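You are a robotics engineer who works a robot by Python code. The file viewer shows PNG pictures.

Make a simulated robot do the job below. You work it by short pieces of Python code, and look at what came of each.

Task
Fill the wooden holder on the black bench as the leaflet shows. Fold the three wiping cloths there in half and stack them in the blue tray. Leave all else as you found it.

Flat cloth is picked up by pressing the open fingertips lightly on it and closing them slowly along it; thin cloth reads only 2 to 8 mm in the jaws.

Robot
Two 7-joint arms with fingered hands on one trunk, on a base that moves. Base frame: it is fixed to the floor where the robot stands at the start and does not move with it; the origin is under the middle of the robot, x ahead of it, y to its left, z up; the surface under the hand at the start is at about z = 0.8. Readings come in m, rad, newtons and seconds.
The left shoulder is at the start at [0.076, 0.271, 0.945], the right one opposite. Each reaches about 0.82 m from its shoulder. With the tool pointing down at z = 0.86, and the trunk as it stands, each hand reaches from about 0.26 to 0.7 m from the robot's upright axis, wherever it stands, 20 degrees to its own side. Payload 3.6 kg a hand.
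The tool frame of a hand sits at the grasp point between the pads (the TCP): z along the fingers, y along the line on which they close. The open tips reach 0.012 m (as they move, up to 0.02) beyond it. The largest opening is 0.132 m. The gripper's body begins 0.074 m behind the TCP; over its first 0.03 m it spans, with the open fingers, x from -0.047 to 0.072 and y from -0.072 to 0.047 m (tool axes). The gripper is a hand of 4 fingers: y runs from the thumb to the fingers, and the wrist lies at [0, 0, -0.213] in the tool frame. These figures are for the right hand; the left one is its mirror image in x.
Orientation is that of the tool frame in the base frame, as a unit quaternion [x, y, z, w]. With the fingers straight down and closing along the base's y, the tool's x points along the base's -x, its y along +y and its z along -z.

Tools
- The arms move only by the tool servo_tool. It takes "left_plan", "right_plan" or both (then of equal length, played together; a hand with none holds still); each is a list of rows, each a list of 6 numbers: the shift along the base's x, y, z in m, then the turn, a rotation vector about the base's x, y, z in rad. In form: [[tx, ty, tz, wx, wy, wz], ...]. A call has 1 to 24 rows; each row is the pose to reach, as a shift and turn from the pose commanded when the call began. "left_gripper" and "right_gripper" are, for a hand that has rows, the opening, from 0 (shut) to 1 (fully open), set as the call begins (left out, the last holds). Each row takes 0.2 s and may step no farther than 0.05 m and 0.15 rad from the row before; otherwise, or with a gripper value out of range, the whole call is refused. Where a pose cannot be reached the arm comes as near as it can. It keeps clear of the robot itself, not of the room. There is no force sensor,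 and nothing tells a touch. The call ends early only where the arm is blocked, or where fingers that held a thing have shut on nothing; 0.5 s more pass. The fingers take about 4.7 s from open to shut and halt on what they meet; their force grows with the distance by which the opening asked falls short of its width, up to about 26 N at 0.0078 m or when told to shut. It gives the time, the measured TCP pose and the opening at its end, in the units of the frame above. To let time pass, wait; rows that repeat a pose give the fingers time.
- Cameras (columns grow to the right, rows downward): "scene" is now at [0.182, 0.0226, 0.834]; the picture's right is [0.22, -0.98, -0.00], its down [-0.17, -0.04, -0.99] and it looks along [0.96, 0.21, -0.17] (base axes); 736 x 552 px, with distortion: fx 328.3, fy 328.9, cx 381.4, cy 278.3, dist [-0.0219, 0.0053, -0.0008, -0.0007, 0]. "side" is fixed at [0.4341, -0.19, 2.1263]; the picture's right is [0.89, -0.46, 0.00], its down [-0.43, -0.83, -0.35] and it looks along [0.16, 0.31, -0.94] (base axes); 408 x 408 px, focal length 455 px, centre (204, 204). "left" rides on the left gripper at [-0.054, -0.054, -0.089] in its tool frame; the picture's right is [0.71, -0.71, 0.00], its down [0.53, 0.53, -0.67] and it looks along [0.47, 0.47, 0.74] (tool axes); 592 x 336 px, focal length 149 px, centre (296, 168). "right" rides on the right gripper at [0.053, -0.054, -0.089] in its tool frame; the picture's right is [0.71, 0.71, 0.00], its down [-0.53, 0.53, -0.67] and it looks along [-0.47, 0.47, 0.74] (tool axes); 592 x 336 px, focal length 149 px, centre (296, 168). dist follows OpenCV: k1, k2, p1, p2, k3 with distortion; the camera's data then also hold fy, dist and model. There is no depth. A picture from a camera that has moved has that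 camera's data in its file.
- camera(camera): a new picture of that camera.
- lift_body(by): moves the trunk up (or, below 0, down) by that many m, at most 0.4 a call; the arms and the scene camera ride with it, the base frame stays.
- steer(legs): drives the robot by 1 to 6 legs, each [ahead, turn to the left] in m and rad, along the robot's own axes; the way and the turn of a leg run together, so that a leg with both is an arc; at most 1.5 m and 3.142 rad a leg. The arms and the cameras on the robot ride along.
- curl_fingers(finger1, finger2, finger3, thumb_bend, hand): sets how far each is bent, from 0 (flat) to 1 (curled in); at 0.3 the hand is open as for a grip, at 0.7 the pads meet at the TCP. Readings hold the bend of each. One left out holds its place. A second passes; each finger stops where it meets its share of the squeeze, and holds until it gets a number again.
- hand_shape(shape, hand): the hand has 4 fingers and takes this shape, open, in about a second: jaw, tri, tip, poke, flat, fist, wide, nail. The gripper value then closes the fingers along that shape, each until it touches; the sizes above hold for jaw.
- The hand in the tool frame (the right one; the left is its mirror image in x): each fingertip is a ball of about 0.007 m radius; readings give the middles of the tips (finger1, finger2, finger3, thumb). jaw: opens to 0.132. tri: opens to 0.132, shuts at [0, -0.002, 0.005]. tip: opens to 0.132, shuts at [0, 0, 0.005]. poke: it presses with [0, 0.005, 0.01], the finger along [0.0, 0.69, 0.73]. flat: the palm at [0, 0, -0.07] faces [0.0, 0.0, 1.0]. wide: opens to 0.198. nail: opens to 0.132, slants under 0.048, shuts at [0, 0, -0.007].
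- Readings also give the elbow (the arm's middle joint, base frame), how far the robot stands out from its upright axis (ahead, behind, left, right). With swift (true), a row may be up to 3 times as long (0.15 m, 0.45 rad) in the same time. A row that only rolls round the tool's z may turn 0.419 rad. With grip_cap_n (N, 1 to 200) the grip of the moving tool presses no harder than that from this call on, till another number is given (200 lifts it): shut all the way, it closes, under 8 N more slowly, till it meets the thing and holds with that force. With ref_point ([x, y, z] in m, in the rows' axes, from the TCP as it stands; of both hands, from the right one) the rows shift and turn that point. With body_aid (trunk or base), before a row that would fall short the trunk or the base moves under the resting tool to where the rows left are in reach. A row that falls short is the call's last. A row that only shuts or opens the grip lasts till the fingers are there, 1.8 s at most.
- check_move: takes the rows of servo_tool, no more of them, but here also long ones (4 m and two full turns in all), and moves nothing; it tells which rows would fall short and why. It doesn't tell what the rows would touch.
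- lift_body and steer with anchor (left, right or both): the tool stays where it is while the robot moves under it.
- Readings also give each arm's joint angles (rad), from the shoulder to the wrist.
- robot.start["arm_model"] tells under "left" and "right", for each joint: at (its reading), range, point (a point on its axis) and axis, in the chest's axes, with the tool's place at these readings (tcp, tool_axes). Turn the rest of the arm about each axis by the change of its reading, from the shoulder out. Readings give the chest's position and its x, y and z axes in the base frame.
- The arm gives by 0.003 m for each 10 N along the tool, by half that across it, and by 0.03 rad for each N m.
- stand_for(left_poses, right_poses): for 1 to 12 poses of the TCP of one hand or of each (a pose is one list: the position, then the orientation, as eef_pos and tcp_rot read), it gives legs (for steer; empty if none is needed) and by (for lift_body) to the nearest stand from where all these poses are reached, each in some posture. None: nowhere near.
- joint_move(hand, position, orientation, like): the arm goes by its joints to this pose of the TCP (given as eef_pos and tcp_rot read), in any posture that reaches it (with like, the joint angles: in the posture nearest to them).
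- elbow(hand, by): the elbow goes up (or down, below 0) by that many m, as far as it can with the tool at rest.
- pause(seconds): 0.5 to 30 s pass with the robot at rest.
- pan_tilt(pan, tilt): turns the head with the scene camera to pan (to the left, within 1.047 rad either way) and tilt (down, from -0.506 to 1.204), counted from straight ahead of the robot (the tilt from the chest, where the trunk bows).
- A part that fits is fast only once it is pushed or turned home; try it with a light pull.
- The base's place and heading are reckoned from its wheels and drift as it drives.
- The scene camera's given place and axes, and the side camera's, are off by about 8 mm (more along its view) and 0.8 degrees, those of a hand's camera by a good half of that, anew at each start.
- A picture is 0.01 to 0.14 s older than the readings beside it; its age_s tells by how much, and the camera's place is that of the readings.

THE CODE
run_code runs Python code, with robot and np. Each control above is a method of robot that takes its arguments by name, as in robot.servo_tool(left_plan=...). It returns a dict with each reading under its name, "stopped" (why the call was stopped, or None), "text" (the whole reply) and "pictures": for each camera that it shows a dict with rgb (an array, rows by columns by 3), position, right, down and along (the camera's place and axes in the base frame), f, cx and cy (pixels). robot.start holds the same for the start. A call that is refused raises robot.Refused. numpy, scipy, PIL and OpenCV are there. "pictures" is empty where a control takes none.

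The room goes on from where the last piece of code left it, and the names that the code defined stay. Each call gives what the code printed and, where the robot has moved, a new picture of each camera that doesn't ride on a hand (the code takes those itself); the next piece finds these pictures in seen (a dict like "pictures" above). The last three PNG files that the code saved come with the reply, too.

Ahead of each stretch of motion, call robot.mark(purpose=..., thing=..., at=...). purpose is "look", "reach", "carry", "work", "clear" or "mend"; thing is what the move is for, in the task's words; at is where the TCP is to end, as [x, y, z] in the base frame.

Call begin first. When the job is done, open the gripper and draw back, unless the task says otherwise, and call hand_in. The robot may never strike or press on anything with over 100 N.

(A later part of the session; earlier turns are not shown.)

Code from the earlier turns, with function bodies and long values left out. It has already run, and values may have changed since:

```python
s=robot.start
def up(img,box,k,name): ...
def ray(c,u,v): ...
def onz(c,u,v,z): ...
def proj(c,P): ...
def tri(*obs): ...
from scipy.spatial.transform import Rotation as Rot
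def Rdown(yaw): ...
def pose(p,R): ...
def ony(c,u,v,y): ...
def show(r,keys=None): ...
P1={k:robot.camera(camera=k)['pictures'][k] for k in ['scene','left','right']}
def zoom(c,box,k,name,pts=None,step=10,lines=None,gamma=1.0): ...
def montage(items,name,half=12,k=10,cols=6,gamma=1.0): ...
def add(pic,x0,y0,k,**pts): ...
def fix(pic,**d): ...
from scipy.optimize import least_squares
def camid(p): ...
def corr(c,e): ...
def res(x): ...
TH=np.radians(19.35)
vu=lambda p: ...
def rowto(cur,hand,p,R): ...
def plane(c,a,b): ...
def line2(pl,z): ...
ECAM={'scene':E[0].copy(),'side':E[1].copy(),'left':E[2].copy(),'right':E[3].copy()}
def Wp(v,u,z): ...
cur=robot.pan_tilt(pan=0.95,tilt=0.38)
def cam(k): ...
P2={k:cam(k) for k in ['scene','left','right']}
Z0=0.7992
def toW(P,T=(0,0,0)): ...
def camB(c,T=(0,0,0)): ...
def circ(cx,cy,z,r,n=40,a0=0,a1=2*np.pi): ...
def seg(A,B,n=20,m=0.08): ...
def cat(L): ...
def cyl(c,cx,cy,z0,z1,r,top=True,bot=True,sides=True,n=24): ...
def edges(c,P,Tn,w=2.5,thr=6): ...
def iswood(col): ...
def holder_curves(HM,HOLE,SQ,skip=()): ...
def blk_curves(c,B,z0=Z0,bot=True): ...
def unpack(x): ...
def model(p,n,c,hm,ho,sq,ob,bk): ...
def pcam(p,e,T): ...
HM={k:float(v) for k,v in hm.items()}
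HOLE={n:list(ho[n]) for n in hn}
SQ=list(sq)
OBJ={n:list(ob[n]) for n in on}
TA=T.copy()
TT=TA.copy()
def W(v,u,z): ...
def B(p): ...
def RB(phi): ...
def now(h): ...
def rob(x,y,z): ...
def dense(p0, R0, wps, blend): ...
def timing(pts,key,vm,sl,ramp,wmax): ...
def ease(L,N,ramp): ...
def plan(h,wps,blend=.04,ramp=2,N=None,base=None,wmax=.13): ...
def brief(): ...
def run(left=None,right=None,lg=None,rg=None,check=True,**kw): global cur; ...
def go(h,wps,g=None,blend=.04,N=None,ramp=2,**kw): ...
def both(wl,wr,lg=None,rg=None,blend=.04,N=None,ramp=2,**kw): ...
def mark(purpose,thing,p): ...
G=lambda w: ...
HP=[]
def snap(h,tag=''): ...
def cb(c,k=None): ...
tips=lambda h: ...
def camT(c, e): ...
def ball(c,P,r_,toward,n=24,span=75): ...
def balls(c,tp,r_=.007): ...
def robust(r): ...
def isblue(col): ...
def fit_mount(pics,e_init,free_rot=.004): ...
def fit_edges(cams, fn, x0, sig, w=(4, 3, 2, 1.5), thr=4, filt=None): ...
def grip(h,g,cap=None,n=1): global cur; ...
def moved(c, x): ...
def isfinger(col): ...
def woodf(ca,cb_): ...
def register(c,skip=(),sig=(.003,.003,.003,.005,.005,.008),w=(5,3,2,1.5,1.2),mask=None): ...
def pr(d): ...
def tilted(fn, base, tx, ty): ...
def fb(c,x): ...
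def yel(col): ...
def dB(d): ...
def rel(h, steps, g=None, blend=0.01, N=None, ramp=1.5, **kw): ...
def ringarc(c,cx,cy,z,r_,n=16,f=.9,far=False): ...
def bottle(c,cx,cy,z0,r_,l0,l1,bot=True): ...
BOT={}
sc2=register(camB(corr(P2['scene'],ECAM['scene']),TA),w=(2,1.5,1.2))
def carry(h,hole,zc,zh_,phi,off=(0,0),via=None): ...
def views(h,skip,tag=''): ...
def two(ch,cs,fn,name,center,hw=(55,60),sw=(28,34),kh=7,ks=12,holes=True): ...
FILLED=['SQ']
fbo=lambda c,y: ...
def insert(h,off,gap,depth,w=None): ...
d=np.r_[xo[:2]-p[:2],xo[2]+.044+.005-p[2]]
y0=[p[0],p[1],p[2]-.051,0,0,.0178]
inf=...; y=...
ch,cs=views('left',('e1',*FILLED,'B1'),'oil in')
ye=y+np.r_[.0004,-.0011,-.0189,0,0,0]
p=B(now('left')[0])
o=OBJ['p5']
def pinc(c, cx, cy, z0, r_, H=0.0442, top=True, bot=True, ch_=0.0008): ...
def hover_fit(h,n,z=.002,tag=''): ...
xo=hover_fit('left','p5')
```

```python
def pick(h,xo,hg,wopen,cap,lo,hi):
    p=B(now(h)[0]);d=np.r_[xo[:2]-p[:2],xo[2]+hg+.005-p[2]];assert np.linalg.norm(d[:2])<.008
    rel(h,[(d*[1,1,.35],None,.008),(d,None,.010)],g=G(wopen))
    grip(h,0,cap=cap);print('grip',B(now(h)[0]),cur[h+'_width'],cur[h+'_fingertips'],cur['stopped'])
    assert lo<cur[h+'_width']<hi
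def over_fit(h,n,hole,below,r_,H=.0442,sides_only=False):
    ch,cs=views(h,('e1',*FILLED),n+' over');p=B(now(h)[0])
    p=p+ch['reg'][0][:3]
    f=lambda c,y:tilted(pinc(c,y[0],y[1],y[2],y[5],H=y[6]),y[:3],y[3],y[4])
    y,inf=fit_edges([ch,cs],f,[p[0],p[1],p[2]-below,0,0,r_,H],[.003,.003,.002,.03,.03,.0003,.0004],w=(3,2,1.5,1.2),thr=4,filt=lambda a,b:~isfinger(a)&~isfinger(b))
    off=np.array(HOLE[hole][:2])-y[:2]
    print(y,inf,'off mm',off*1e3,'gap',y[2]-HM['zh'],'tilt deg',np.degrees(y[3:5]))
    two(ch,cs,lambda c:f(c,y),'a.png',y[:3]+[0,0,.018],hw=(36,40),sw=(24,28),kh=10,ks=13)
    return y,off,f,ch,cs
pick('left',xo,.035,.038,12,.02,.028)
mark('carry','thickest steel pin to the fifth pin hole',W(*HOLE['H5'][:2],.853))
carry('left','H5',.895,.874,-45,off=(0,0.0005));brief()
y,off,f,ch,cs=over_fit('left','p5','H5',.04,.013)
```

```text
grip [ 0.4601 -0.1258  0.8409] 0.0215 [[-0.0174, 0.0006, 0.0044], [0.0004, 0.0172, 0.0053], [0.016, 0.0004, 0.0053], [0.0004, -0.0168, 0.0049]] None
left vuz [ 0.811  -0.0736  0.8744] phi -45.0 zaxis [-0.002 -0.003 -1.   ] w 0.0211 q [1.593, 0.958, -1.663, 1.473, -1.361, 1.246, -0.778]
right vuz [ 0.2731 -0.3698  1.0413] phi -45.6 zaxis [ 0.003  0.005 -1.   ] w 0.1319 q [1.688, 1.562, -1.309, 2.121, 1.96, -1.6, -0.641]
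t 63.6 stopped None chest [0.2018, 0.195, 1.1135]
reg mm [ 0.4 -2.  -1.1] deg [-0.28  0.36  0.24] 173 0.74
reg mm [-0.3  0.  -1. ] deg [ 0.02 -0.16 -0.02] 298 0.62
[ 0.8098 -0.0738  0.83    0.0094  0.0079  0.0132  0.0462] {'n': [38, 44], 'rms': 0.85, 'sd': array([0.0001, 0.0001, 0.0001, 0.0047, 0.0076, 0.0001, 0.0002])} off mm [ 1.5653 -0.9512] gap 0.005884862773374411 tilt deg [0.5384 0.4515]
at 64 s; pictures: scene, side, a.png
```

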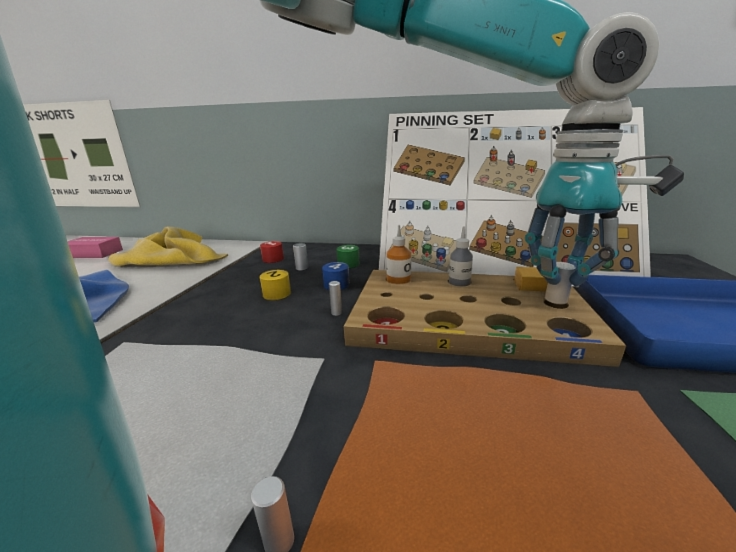

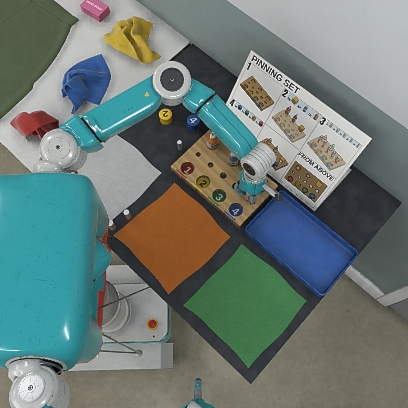

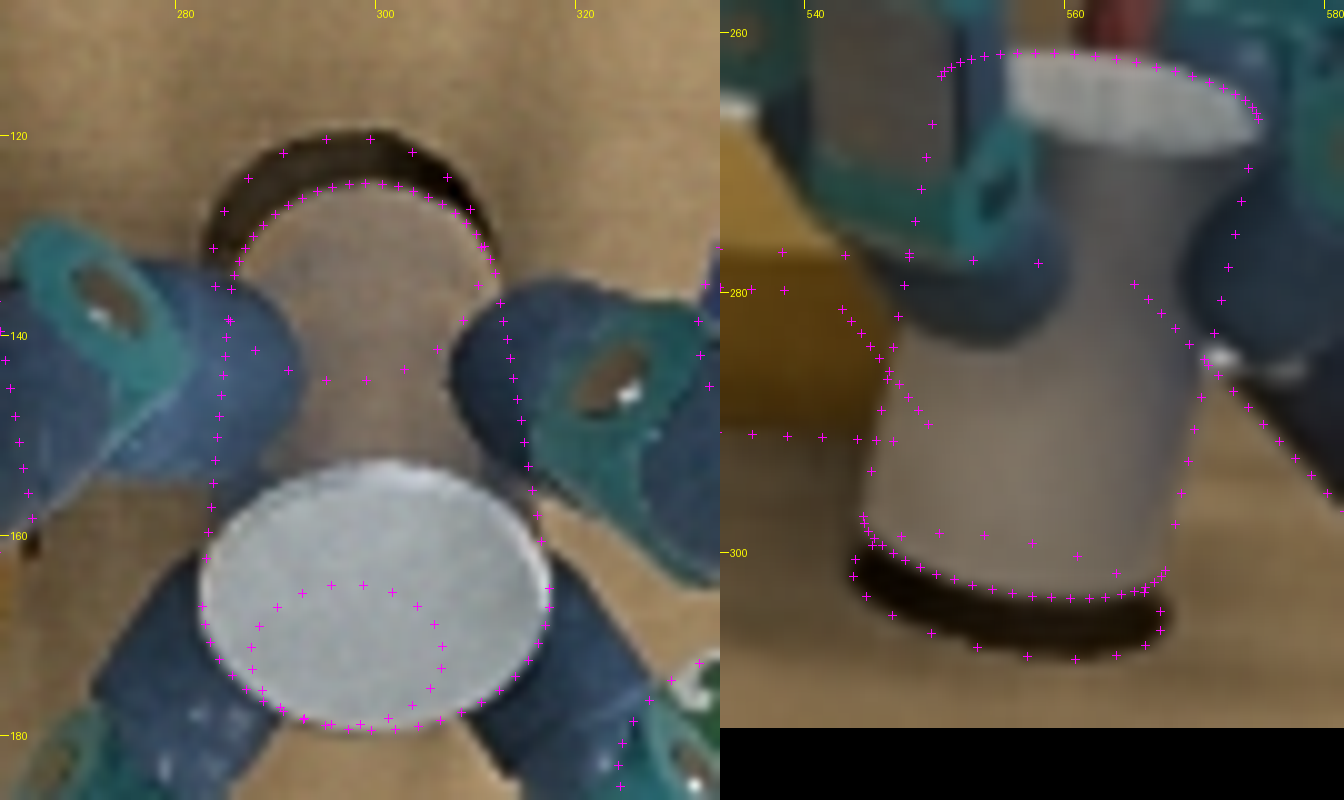

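```python
sets=[]
for hh in HP:
    sk={'blk over':('SQ',),'blk in':('SQ',),'grey over':('SQ',),'grey in':('SQ','B2'),'oil over':('SQ','B2'),'oil in':('SQ','B2','B1'),'p5 over':('SQ','B2','B1')}.get(hh['tag'])
    if sk is not None:
        sk=sk+(('e1',) if hh['tag'].startswith('blk') else ())
        sets.append((register(cb(hh),skip=sk+('e1',)),sk,0,hh['tag']))
sets.append((register(camB(corr(P2['left'],ECAM['left']),TA)),(),2,'l2'))
sets.append((sc2,(),1,'sc2'))
sets.append((register(camB(corr(P1['side'],ECAM['side']),(0,0,0)),w=(2,1.5)),(),3,'side'))
hn=list(HOLE);nS=len(sets)
def unp(x):
    e=x[:6*nS].reshape(-1,6);y=x[6*nS:];hm=dict(zip(HM,y[:5]));ho={n:y[5+3*i:8+3*i] for i,n in enumerate(hn)};sq=y[5+3*len(hn):8+3*len(hn)];bias=y[8+3*len(hn):]
    return e,hm,ho,sq,bias
x=np.r_[np.zeros(6*nS),list(HM.values()),np.ravel([HOLE[n] for n in hn]),SQ,np.zeros(4)];xi=x.copy()
for it in range(3):
    e,hm,ho,sq,bias=unp(x);ED=[]
    for i,(c,sk,ty,tg) in enumerate(sets):
        q,nn,ok,ca,cb_=edges(moved(c,e[i]),*holder_curves(hm,ho,sq,sk),w=2 if it<1 else 1.5,thr=4);ok&=woodf(ca,cb_);ED.append((q,nn,ok,np.sign(cb_.sum(1)-ca.sum(1))))
    def rs(x):
        e,hm,ho,sq,bias=unp(x);r=[]
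        for i,(c,sk,ty,tg) in enumerate(sets):
            q,nn,ok,sg=ED[i];r.append(robust((((proj(moved(c,e[i]),holder_curves(hm,ho,sq,sk)[0])-q)*nn).sum(1)+sg*bias[ty])[ok]/.3))
        return np.r_[np.concatenate(r),(e/np.r_[.002,.002,.002,.004,.004,.004]).ravel(),(x-xi)[6*nS:-4]/.002,(hm['zh']-HM['zh'])/.0001,bias/.3]
    so=least_squares(rs,x,x_scale=np.r_[np.full(len(x)-4,.001),np.full(4,.1)],max_nfev=8);x=so.x
e,hm,ho,sq,bias=unp(x);print(np.sqrt(np.mean(so.fun**2)),'bias px',bias,{k:round(float(v),4) for k,v in hm.items()})
for n in hn: print(n,ho[n],((ho[n]-HOLE[n])*1e3).round(2),round(ho[n][2]*2000,1))
for i,(c,sk,ty,tg) in enumerate(sets): t=c['reg'][0]+e[i];print(tg,(t[:3]*1e3).round(1),np.degrees(t[3:]).round(2))
```

```text
0.5965192087303963 bias px [-0.2107 -0.1874 -0.0541 -0.1237] {'v0': 0.7213, 'v1': 0.9017, 'u0': -0.1138, 'u1': 0.1764, 'zh': 0.8241}
B1 [0.8673 0.1309 0.0189] [ 0.03 -0.26  0.35] 37.8
B2 [0.8671 0.041  0.0165] [ 0.1  -0.2   0.39] 33.0
F1 [0.7535 0.133  0.0217] [ 0.49 -0.16  0.17] 43.5
F2 [0.7532 0.0653 0.0218] [ 0.2  -0.17  0.02] 43.7
F3 [ 0.753  -0.0025  0.0219] [ 0.24 -0.12  0.28] 43.7
F4 [ 0.7527 -0.0706  0.022 ] [-0.44 -0.19  0.44] 44.1
H1 [0.8112 0.1409 0.0077] [-0.   -0.19  0.29] 15.3
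H2 [0.8114 0.0873 0.0094] [0.33 0.06 0.38] 18.9
H3 [0.8112 0.0332 0.0109] [ 0.08 -0.21  0.26] 21.8
H4 [ 0.811  -0.0206  0.0124] [ 0.04 -0.    0.29] 24.7
H5 [ 0.811  -0.075   0.0141] [-0.3  -0.2   0.51] 28.2
blk over [ 0.3 -0.3 -3.9] [0.05 0.32 0.16]
blk in [-0.4 -0.4 -3.8] [0.1  0.12 0.14]
grey over [-0.3 -0.7 -1.9] [-0.26  0.18  0.12]
grey in [-0.5 -0.8 -2. ] [-0.27  0.12  0.1 ]
oil over [-0.4 -0.9 -1.9] [-0.28  0.11  0.16]
oil in [-0.5 -1.1 -1.9] [-0.25  0.15  0.16]
p5 over [ 0.4 -1.9 -3.5] [0.11 0.36 0.24]
l2 [ 2.8 -2.1 -1.9] [-0.07  0.34  0.07]
sc2 [ 0.1 -0.8 -0.2] [ 0.15 -0.03  0.01]
side [ 3.4 -1.7 -0.4] [ 0.08  0.11 -0.04]
at 64 s; pictures: none, as the robot has not moved
```

```python
HM={k:float(v) for k,v in hm.items()};HOLE={n:list(ho[n]) for n in hn};SQ=list(sq)
_edges0=edges
def edges(c,P,Tn,w=2.5,thr=6):
    q,nn,ok,ca,cb_=_edges0(c,P,Tn,w,thr)
    la,lb=ca.sum(1),cb_.sum(1);k=np.clip((lb-la)/(.5*np.maximum(la,lb)+1),-1,1)
    return q+.2*k[:,None]*nn,nn,ok,ca,cb_
def views(h,skip,tag=''):
    skip=tuple(s_ for s_ in skip if s_!='e1')
    hh=snap(h,tag);ch=register(cb(hh),skip=skip+(('e1',) if tag.startswith('blk') else ()),sig=(.003,.003,.003,.004,.004,.006));pr(ch);cs=register(cb(cam('scene'),'scene'),skip=skip+('e1',),w=(3,2,1.5,1.2));pr(cs);return ch,cs
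y,off,f,ch,cs=over_fit('left','p5','H5',.04,.0128,H=.045)
```

```text
reg mm [ 0.1 -2.  -3.6] deg [0.14 0.25 0.22] 191 0.63
reg mm [-0.2 -0.5 -1.2] deg [ 0.12 -0.18 -0.02] 297 0.7
[ 0.8097 -0.0737  0.8298  0.0091 -0.0228  0.0129  0.046 ] {'n': [39, 43], 'rms': 0.61, 'sd': array([0.0001, 0.0001, 0.0001, 0.0043, 0.007 , 0.0001, 0.0002])} off mm [ 1.3045 -1.3   ] gap 0.005721698452640367 tilt deg [ 0.5231 -1.3077]
at 64 s; pictures: a.png
```

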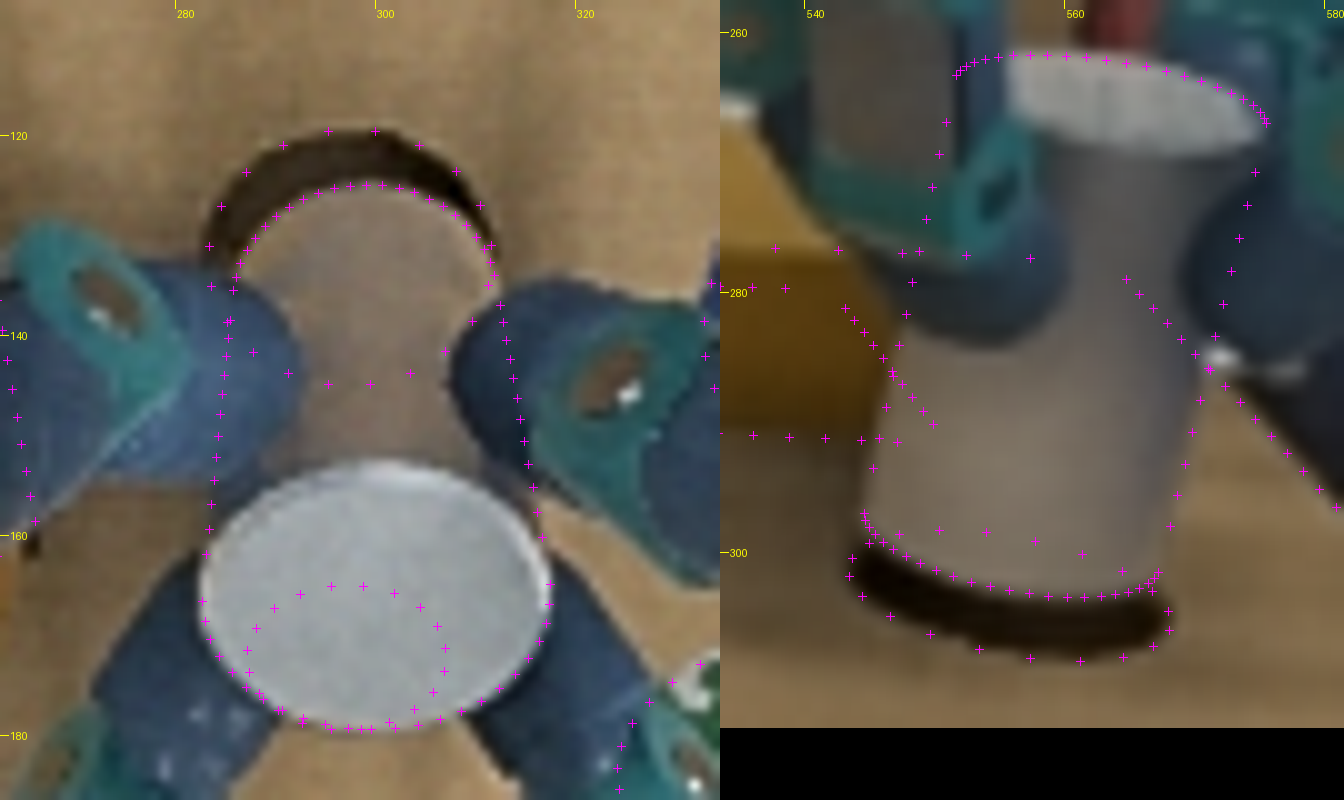

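```python
def put(h,y,off,f,hole,depth=.0135):
    gap=y[2]-HM['zh'];assert np.linalg.norm(off)<.005 and .002<gap<.014
    before=HP[-1]
    insert(h,off,gap,depth);print('in',B(now(h)[0]),cur[h+'_width'],cur[h+'_fingertips'],cur['stopped'])
    ch,cs=views(h,(*FILLED,hole),hole+' in')
    ye=y.copy();ye[:3]+=np.r_[off,-gap-depth]
    two(ch,cs,lambda c:f(c,ye),'a.png',ye[:3]+[0,0,.028],hw=(36,40),sw=(24,28),kh=6,ks=8,holes=False)
put('left',y,off,f,'H5')
```

```text
in [ 0.8128 -0.0757  0.8555] 0.0211 [[-0.0174, 0.0002, 0.0066], [0.0001, 0.0161, 0.0046], [0.016, 0.0004, 0.0053], [0.0004, -0.0168, 0.0049]] None
reg mm [-0.6 -1.9 -3.1] deg [0.04 0.16 0.11] 172 0.68
reg mm [-0.4 -0.2 -1.5] deg [ 0.1  -0.22 -0.05] 281 0.7
at 65 s; pictures: scene, side, a.png
```

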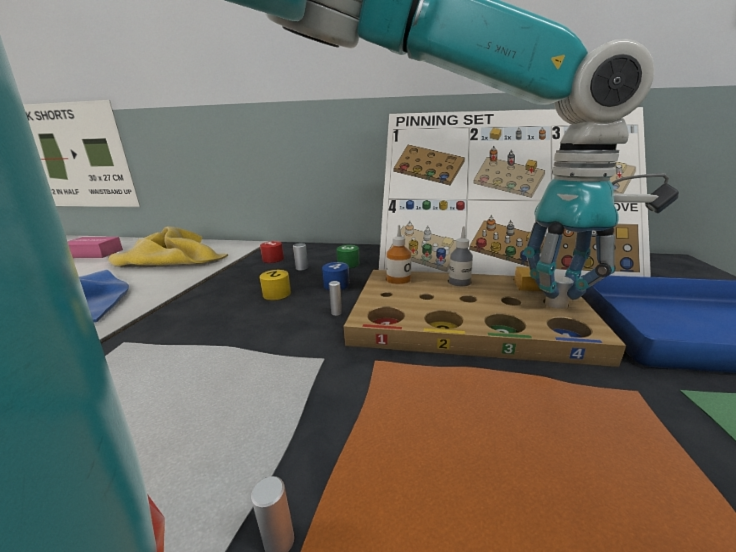

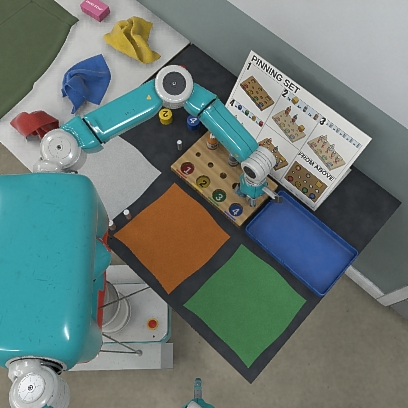

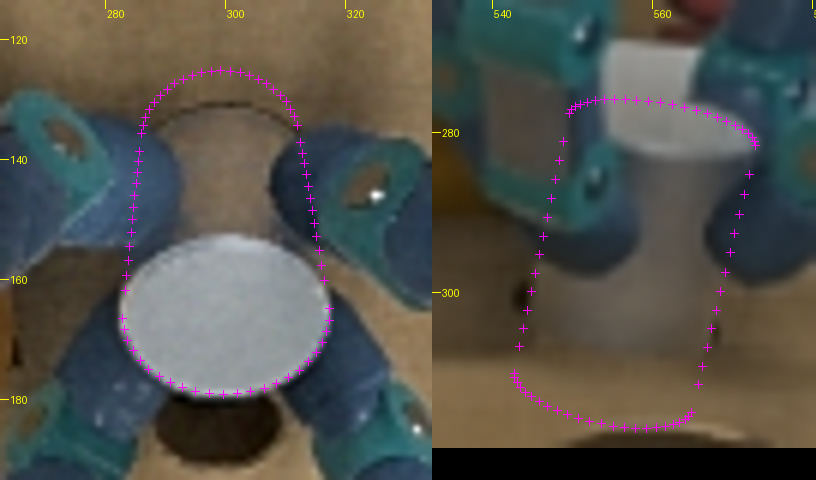

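```python
p=B(now('left')[0])
mark('clear','thickest steel pin',W(p[0],p[1],.95))
grip('left',G(.04));FILLED.append('H5')
o=OBJ['p1']
mark('reach','second thickest steel pin',W(o[0],o[1],.842))
go('left',[(W(p[0],p[1],.95),RB(-45),.03),(W(.85,.14,.955),RB(-45),.045),(W(o[0]-.001,o[1],.93),RB(-45),.045),(W(o[0]-.001,o[1],.868),RB(-45),.02)],blend=.035,g=G(.044))
brief()
xo=hover_fit('left','p1')
cs=register(cb(cam('scene'),'scene'),skip=('e1',*FILLED),w=(3,2,1.5,1.2))
xk,inf=fit_edges([cs],lambda c,x:cat([pinc(c,x[0],x[1],x[2],.0129,H=.0455,bot=False),ringarc(c,x[0],x[1],x[2]+.045,.0125)]),[*HOLE['H5'][:2],.808],[.0005,.0005,.004],w=(3,2,1.5));print('pin bottom',xk,inf)
zoom(cs,(530,265,590,320),10,'b.png',pts=proj(cs,pinc(cs,*xk,.0129,H=.0455)[0]))
```

```text
left vuz [0.958  0.3254 0.8681] phi -45.0 zaxis [ 0.     0.004 -1.   ] w 0.043 q [1.293, 1.819, -1.731, 1.513, -1.229, 1.117, -1.705]
right vuz [ 0.2729 -0.3695  1.0414] phi -45.6 zaxis [ 0.005  0.004 -1.   ] w 0.1319 q [1.688, 1.564, -1.309, 2.121, 1.96, -1.6, -0.641]
t 70.3 stopped None chest [0.2015, 0.1952, 1.1133]
p1 [0.9601 0.3262 0.8013 0.0115] {'n': [62], 'rms': 0.82, 'sd': array([0.0001, 0.0006, 0.0009, 0.0001])} delta mm [2.1127 0.7277]
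pin bottom [ 0.8111 -0.0747  0.8088] {'n': [52], 'rms': 0.82, 'sd': array([0.0005, 0.0002, 0.0002])}
at 70 s; pictures: scene, side, a.png, b.png
```

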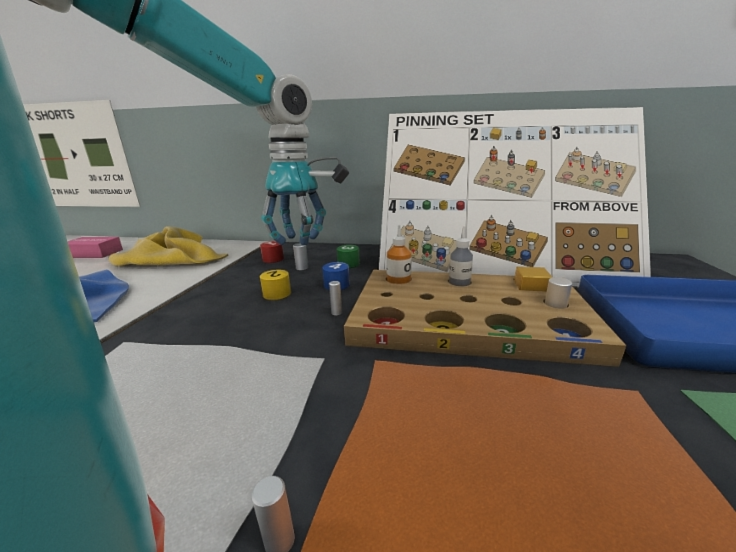

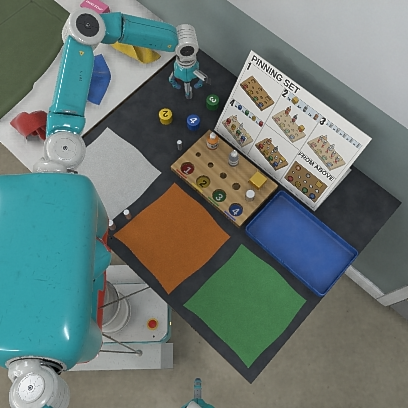

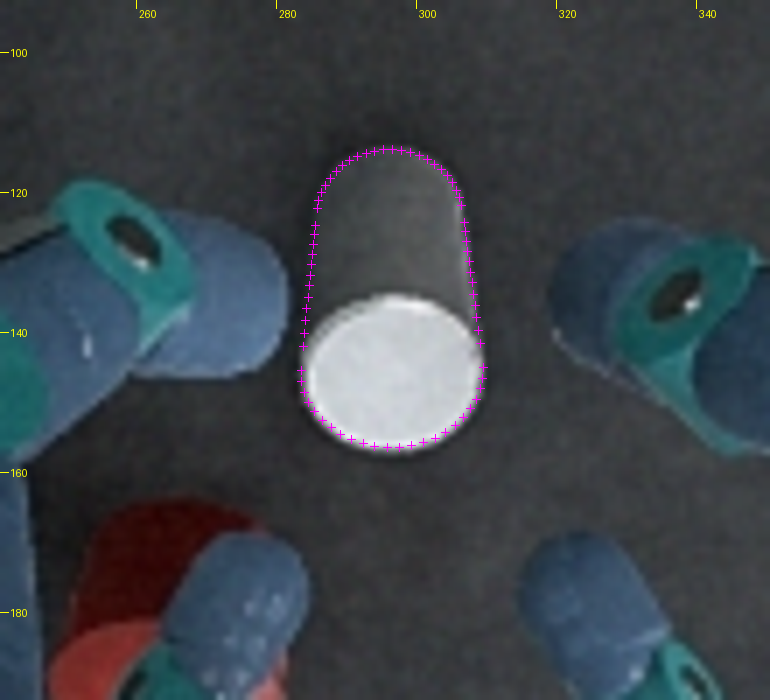

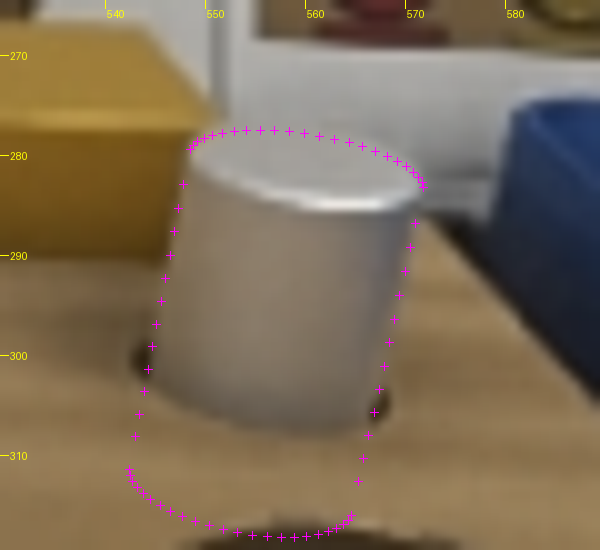

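```python
pick('left',xo,.035,.035,12,.016,.025)
mark('carry','second thickest steel pin to the fourth pin hole',W(*HOLE['H4'][:2],.853))
carry('left','H4',.915,.875,-45,off=(.0005,0),via=[(.81,.22,.925,-45)]);brief()
y,off,f,ch,cs=over_fit('left','p1','H4',.04,.0112,H=.0455)
```

```text
grip [0.9603 0.3261 0.8411] 0.0185 [[-0.0156, -0.0005, 0.005], [-0.0004, 0.0137, 0.0048], [0.0156, 0.0002, 0.0047], [0.0003, -0.0163, 0.0056]] None
left vuz [ 0.8119 -0.0208  0.8749] phi -45.0 zaxis [ 0.004 -0.005 -1.   ] w 0.0192 q [1.496, 1.127, -1.555, 1.67, -1.457, 1.283, -0.737]
right vuz [ 0.2732 -0.3699  1.0413] phi -45.6 zaxis [ 0.003  0.005 -1.   ] w 0.1319 q [1.688, 1.562, -1.309, 2.121, 1.96, -1.6, -0.641]
t 77.5 stopped None chest [0.2018, 0.195, 1.1134]
reg mm [-0.4 -1.  -3.2] deg [0.05 0.14 0.21] 152 0.76
reg mm [ 0.  -0.6 -0.8] deg [ 0.13 -0.12 -0.01] 280 0.72
[ 0.8102 -0.0216  0.8312 -0.0069 -0.0002  0.0112  0.046 ] {'n': [41, 47], 'rms': 0.57, 'sd': array([0.0001, 0.0001, 0.0001, 0.0035, 0.0061, 0.0001, 0.0002])} off mm [0.8052 1.0948] gap 0.007157358411181258 tilt deg [-0.3947 -0.0125]
at 77 s; pictures: scene, side, a.png
```

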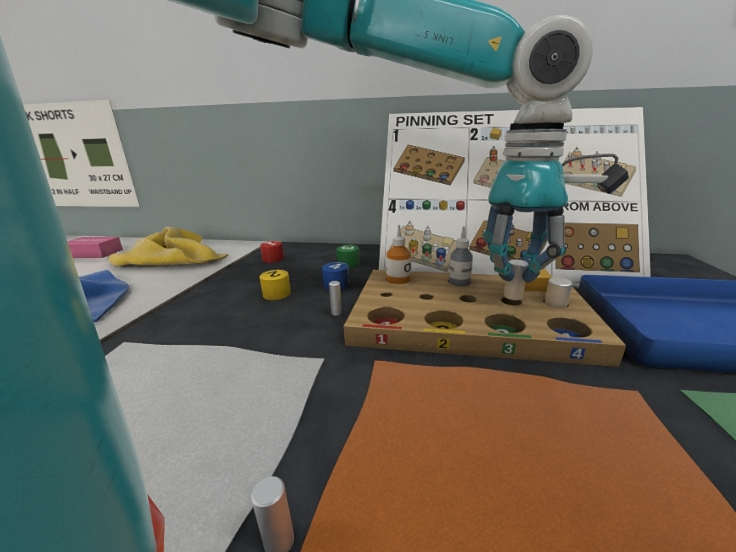

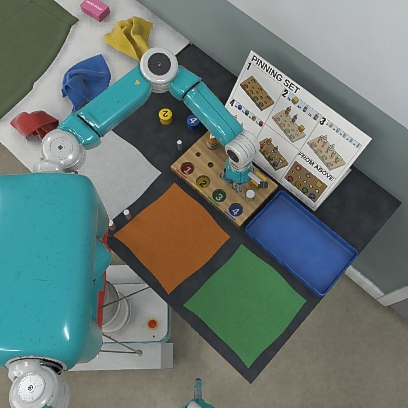

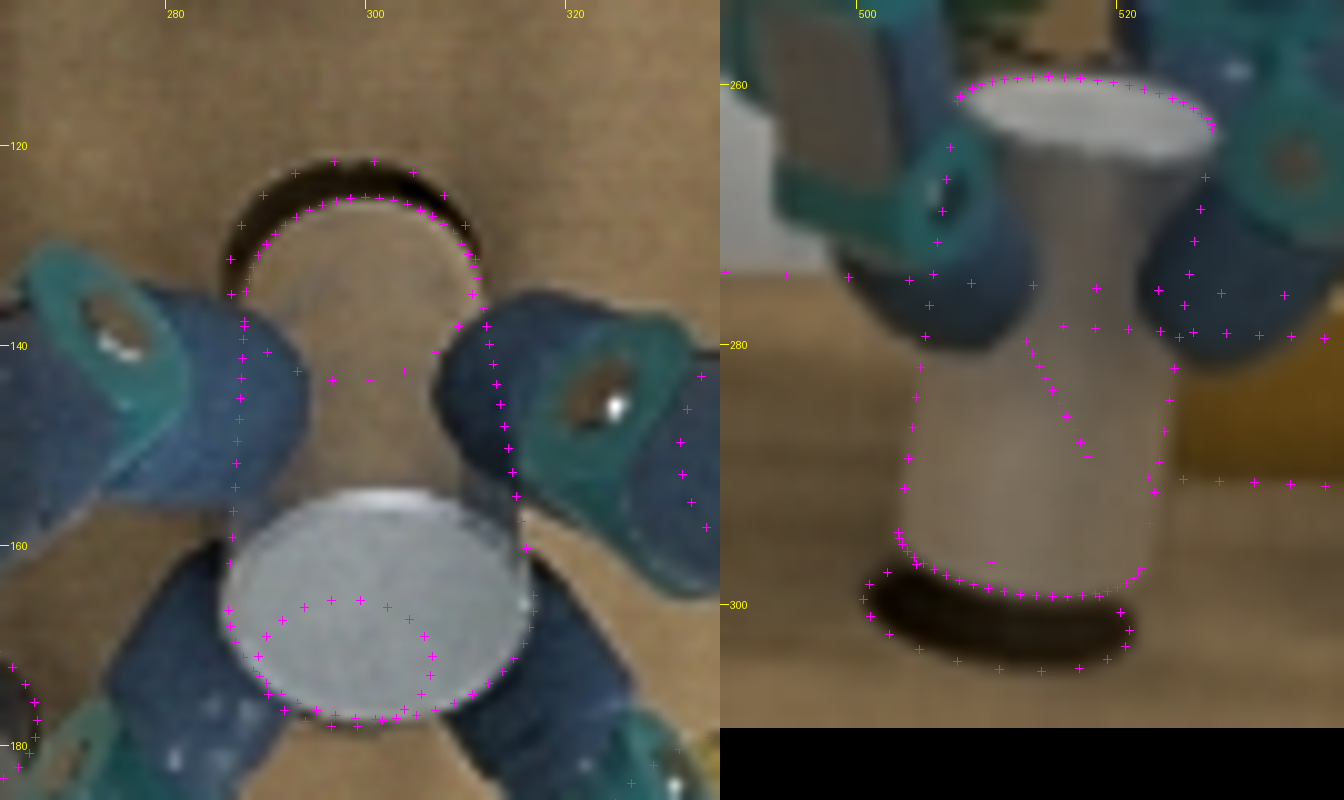

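```python
put('left',y,off,f,'H4')
```

```text
in [ 0.8129 -0.0195  0.8543] 0.0192 [[-0.0156, -0.0005, 0.005], [-0.0004, 0.0137, 0.0048], [0.0156, 0.0002, 0.0047], [0.0003, -0.0163, 0.0056]] None
reg mm [-0.5 -0.8 -3.4] deg [0.04 0.05 0.19] 131 0.72
reg mm [-0.  -0.7 -0.7] deg [ 0.15 -0.11 -0.01] 259 0.72
at 79 s; pictures: scene, side, a.png
```

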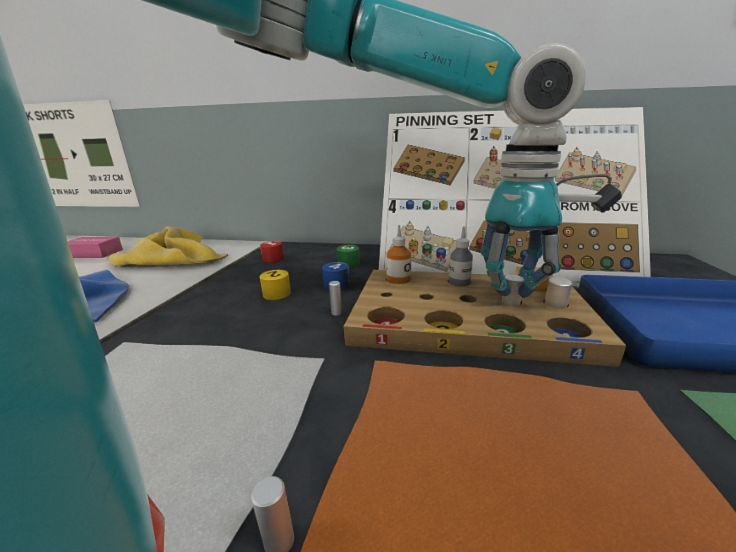

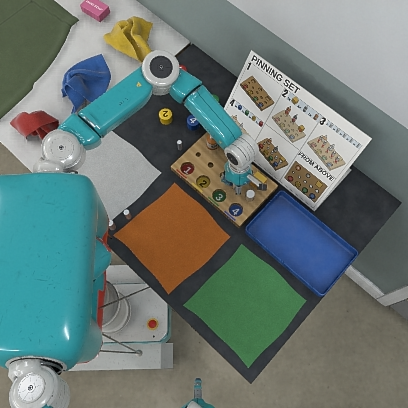

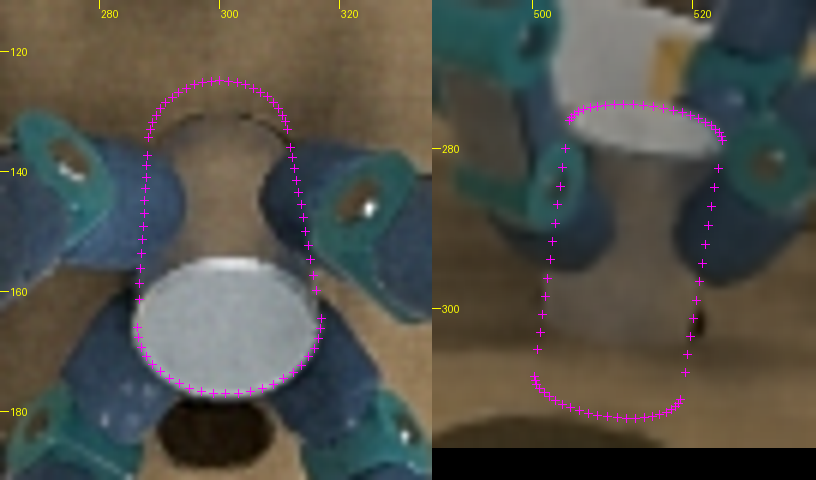

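```python
p=B(now('left')[0])
mark('clear','second thickest steel pin',W(.785,p[1]+.03,.98))
grip('left',G(.036));FILLED.append('H4')
go('left',[(W(p[0],p[1],.93),RB(-45),.03),(W(.785,p[1]+.03,.98),RB(-45),.035)],blend=.03,g=G(.034))
def stand():
    a,b,hd=cur['robot x, y, heading'];q=B([a,b,0]);return q[0],q[1],np.degrees(hd-TH-TT[2])
print(stand());STA=stand()
o=OBJ['p4'];mark('reach','middle steel pin',W(o[0],o[1],.842))
cur=robot.steer(legs=[[-.035,float(np.radians(12-stand()[2]))]]);print(cur['stopped'],stand())
cur=robot.pan_tilt(pan=-.33,tilt=.42)
brief()
c=cb(cam('scene'),'scene')
zoom(c,(180,180,600,420),3.3,'a.png',pts=proj(c,holder_curves(HM,HOLE,SQ,FILLED)[0]),step=20)
```

```text
(np.float64(0.24808937259001942), np.float64(0.12530205866845), np.float64(-45.35013965361791))
None (np.float64(0.2231117477756243), np.float64(0.08721323801682955), np.float64(12.40400609556907))
left vuz [0.6031 0.4825 0.9801] phi 13.2 zaxis [-0.006 -0.002 -1.   ] w 0.0345 q [1.662, 1.295, -1.478, 1.843, -1.309, 1.468, -0.689]
right vuz [ 0.6551 -0.1536  1.0421] phi 12.4 zaxis [-0.004  0.004 -1.   ] w 0.132 q [1.686, 1.557, -1.304, 2.119, 1.962, -1.604, -0.639]
t 87.6 stopped None chest [0.1878, 0.1617, 1.1133]
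at 88 s; pictures: scene, side, a.png
```

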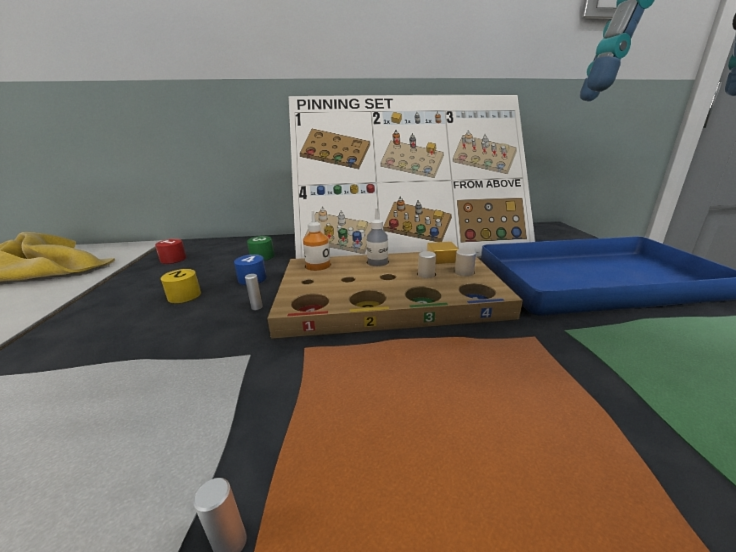

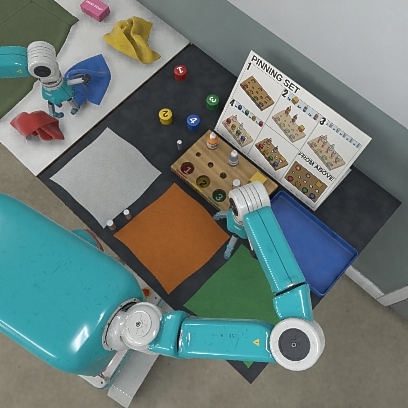

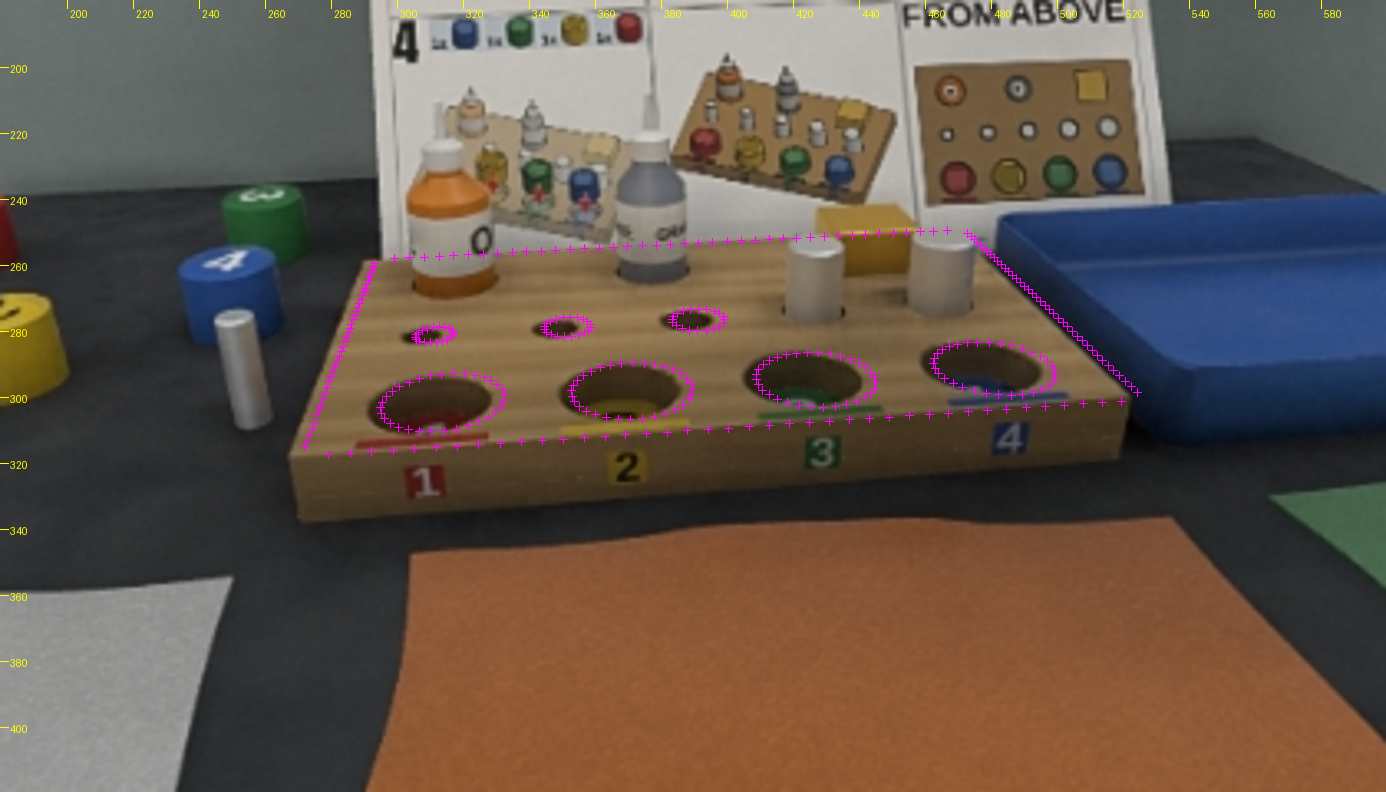

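```python
def reloc(w=(8,6,4,3,2,1.5)):
    global TT
    raw=corr(cam('scene'),ECAM['scene']);P,Tn=holder_curves(HM,HOLE,SQ,('e1',*FILLED));x=np.r_[TT,0,0,0];x0=x.copy()
    cc=lambda x:moved(camB(raw,x[:3]),np.r_[0,0,x[3],x[4],x[5],0])
    for ww in w:
        q,nn,ok,ca,cb_=edges(cc(x),P,Tn,w=ww,thr=4);ok&=woodf(ca,cb_)
        so=least_squares(lambda x:np.r_[robust(((proj(cc(x),P)-q)*nn).sum(1)[ok]/(.15*ww+.1)),(x-x0)/[.02,.02,.03,.002,.003,.003]],x,x_scale=.001);x=so.x
    print('reloc',TT,'->',x,ok.sum(),np.sqrt(np.mean(so.fun**2)));TT=x[:3].copy();return cc(x)
c=reloc()
hr=snap('right','park');print(ECAM['right'])
xr,rm=fit_mount([hr],np.r_[.002,.002,.003,ECAM['right'][3:]]);print(xr,rm)
ct=camT(hr,xr[:6])
zoom(ct,(140,30,440,230),4,'a.png',pts=proj(ct,balls(ct,hr['tips'],xr[6])[0]),step=20)
c=camB(corr(hr,xr[:6]),TT)
zoom(c,(200,60,400,240),5,'b.png',pts=proj(c,holder_curves(HM,HOLE,SQ,FILLED)[0]),step=20)
```

```text
reloc [-0.0039 -0.001  -0.0012] -> [-0.0029  0.0046  0.0061 -0.0007  0.0026 -0.0028] 266 0.5822522979394565
[ 0.005   0.0045  0.0088  0.0037 -0.0047 -0.0038]
[ 0.0024  0.0024 -0.0009  0.0031 -0.0042 -0.004   0.0074] 0.3477737679184801
at 88 s; pictures: a.png, b.png
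```

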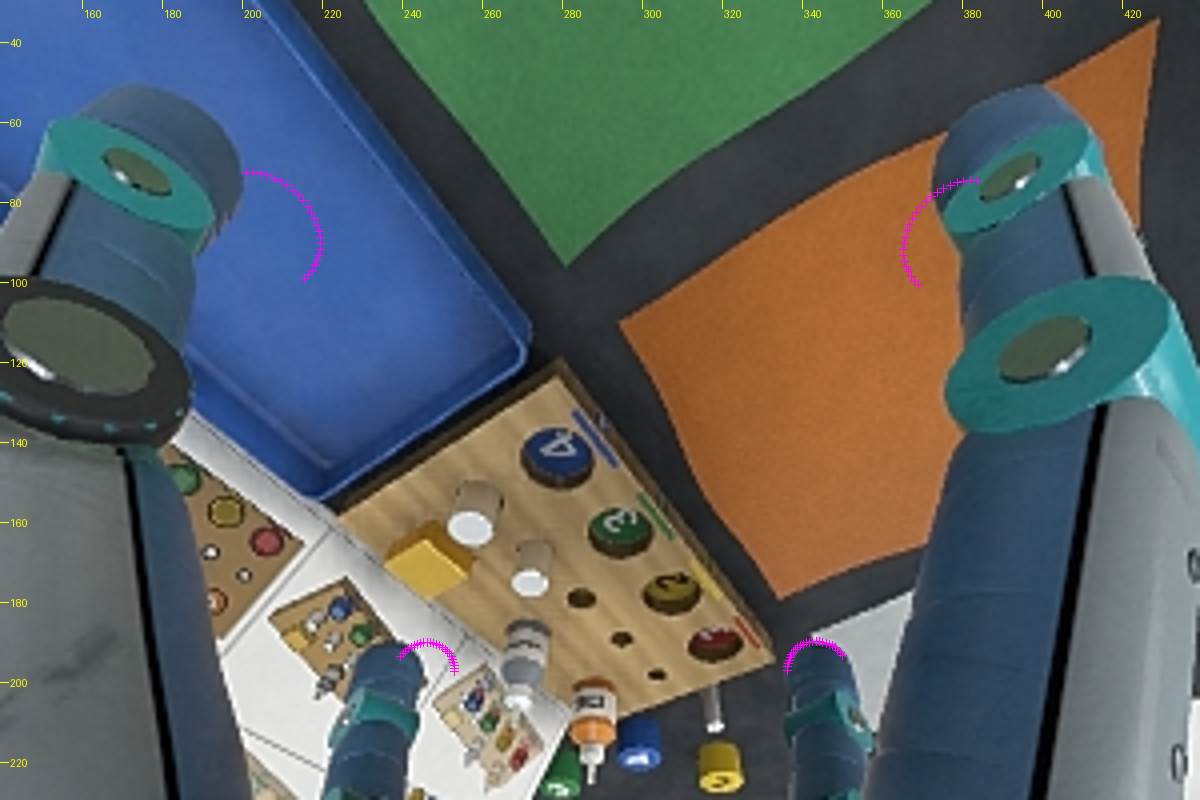

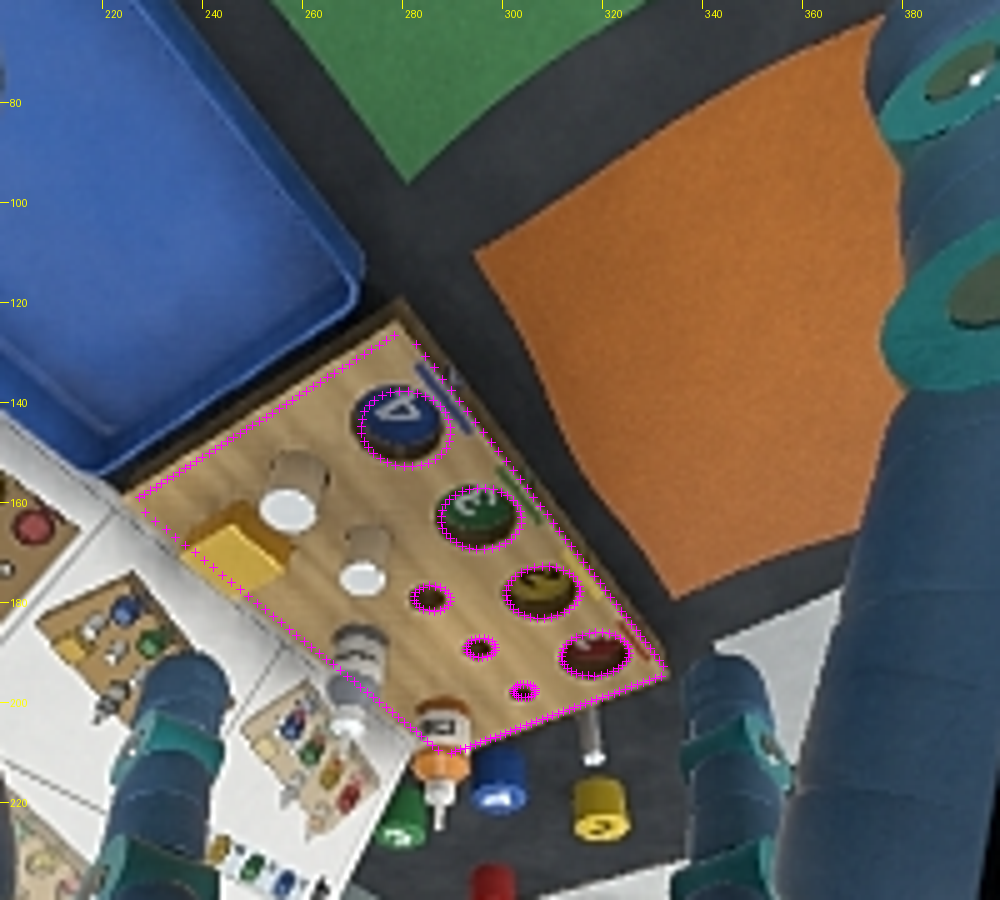

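```python
obs=np.array([[392,68],[343,197.5],[237,197.5],[181.5,69]])
so=least_squares(lambda e:np.r_[((proj(camT(hr,e),hr['tips'])-obs)/np.array([[3],[1],[1],[3]])).ravel(),(e[3:]-ECAM['right'][3:])/.004],ECAM['right'],x_scale=.001);print(so.x,so.fun)
def fit_mount(pics,e_init,free_rot=.004,rot0=None):
    x=np.r_[e_init,.0072];rot0=e_init[3:] if rot0 is None else rot0
    for it in range(5):
        ED=[]
        for hh in pics:
            c=camT(hh,x[:6]);q,nn,ok,ca,cb_=edges(c,*balls(c,hh['tips'],x[6]),w=4 if it<2 else 2,thr=3);ED.append((q,nn,ok&(isblue(ca)|isblue(cb_))))
        def rs(x):
            r=[]
            for hh,(q,nn,ok) in zip(pics,ED):
                c=camT(hh,x[:6]);r.append(robust(((proj(c,balls(c,hh['tips'],x[6])[0])-q)*nn).sum(1)[ok]/1.0)/2)
            return np.r_[np.concatenate(r),(x[3:6]-rot0)/free_rot,(x[:3]-e_init[:3])/.005,(x[6]-.0072)/.0002]
        so=least_squares(rs,x,x_scale=.001);x=so.x
    return x,np.sqrt(np.mean(so.fun**2))
r1=dict(P1['right']);r1['tcp']=(np.array([0.4193, 0.0029, 1.2321]),Rot.from_quat([0.001, 1.0, 0.001, 0.001]));r1['tips']=np.array(s['right_fingertips'])
xr,rm=fit_mount([hr],so.x,rot0=ECAM['right'][3:]);print(xr,rm)
ct=camT(hr,xr[:6])
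zoom(ct,(140,30,440,230),3.5,'a.png',pts=proj(ct,balls(ct,hr['tips'],xr[6])[0]),step=20)
c=register(camB(corr(hr,xr[:6]),TT),skip=FILLED);pr(c)
o=OBJ['p4']
rows=plan('right',[(W(.56,.06,.95),RB(30),.04),(W(o[0],o[1],.91),RB(35),.035),(W(o[0],o[1],.868),RB(35),.018)],.035)
print(len(rows),robot.check_move(right_plan=rows.tolist())['text'])
```

```text
[ 0.0062  0.0047  0.013   0.0032 -0.0041 -0.0049] [-1.5809  0.5855  1.3403 -0.1272 -0.1249  0.1033 -0.3112 -0.549  -0.1439  0.1522 -0.2849]
[ 0.0057  0.0042  0.0121  0.0022 -0.005  -0.0048  0.0072] 0.29592838778763225
reg mm [-3.2 -1.5  2.4] deg [-0.31 -0.18 -0.12] 255 0.56
15 every row is in reach
right fingertips at the last pose, as now bent (base frame): [[0.331, 0.257, 0.863], [0.314, 0.358, 0.863], [0.414, 0.375, 0.863], [0.432, 0.274, 0.863]]
at 88 s; pictures: scene, side, a.png
```

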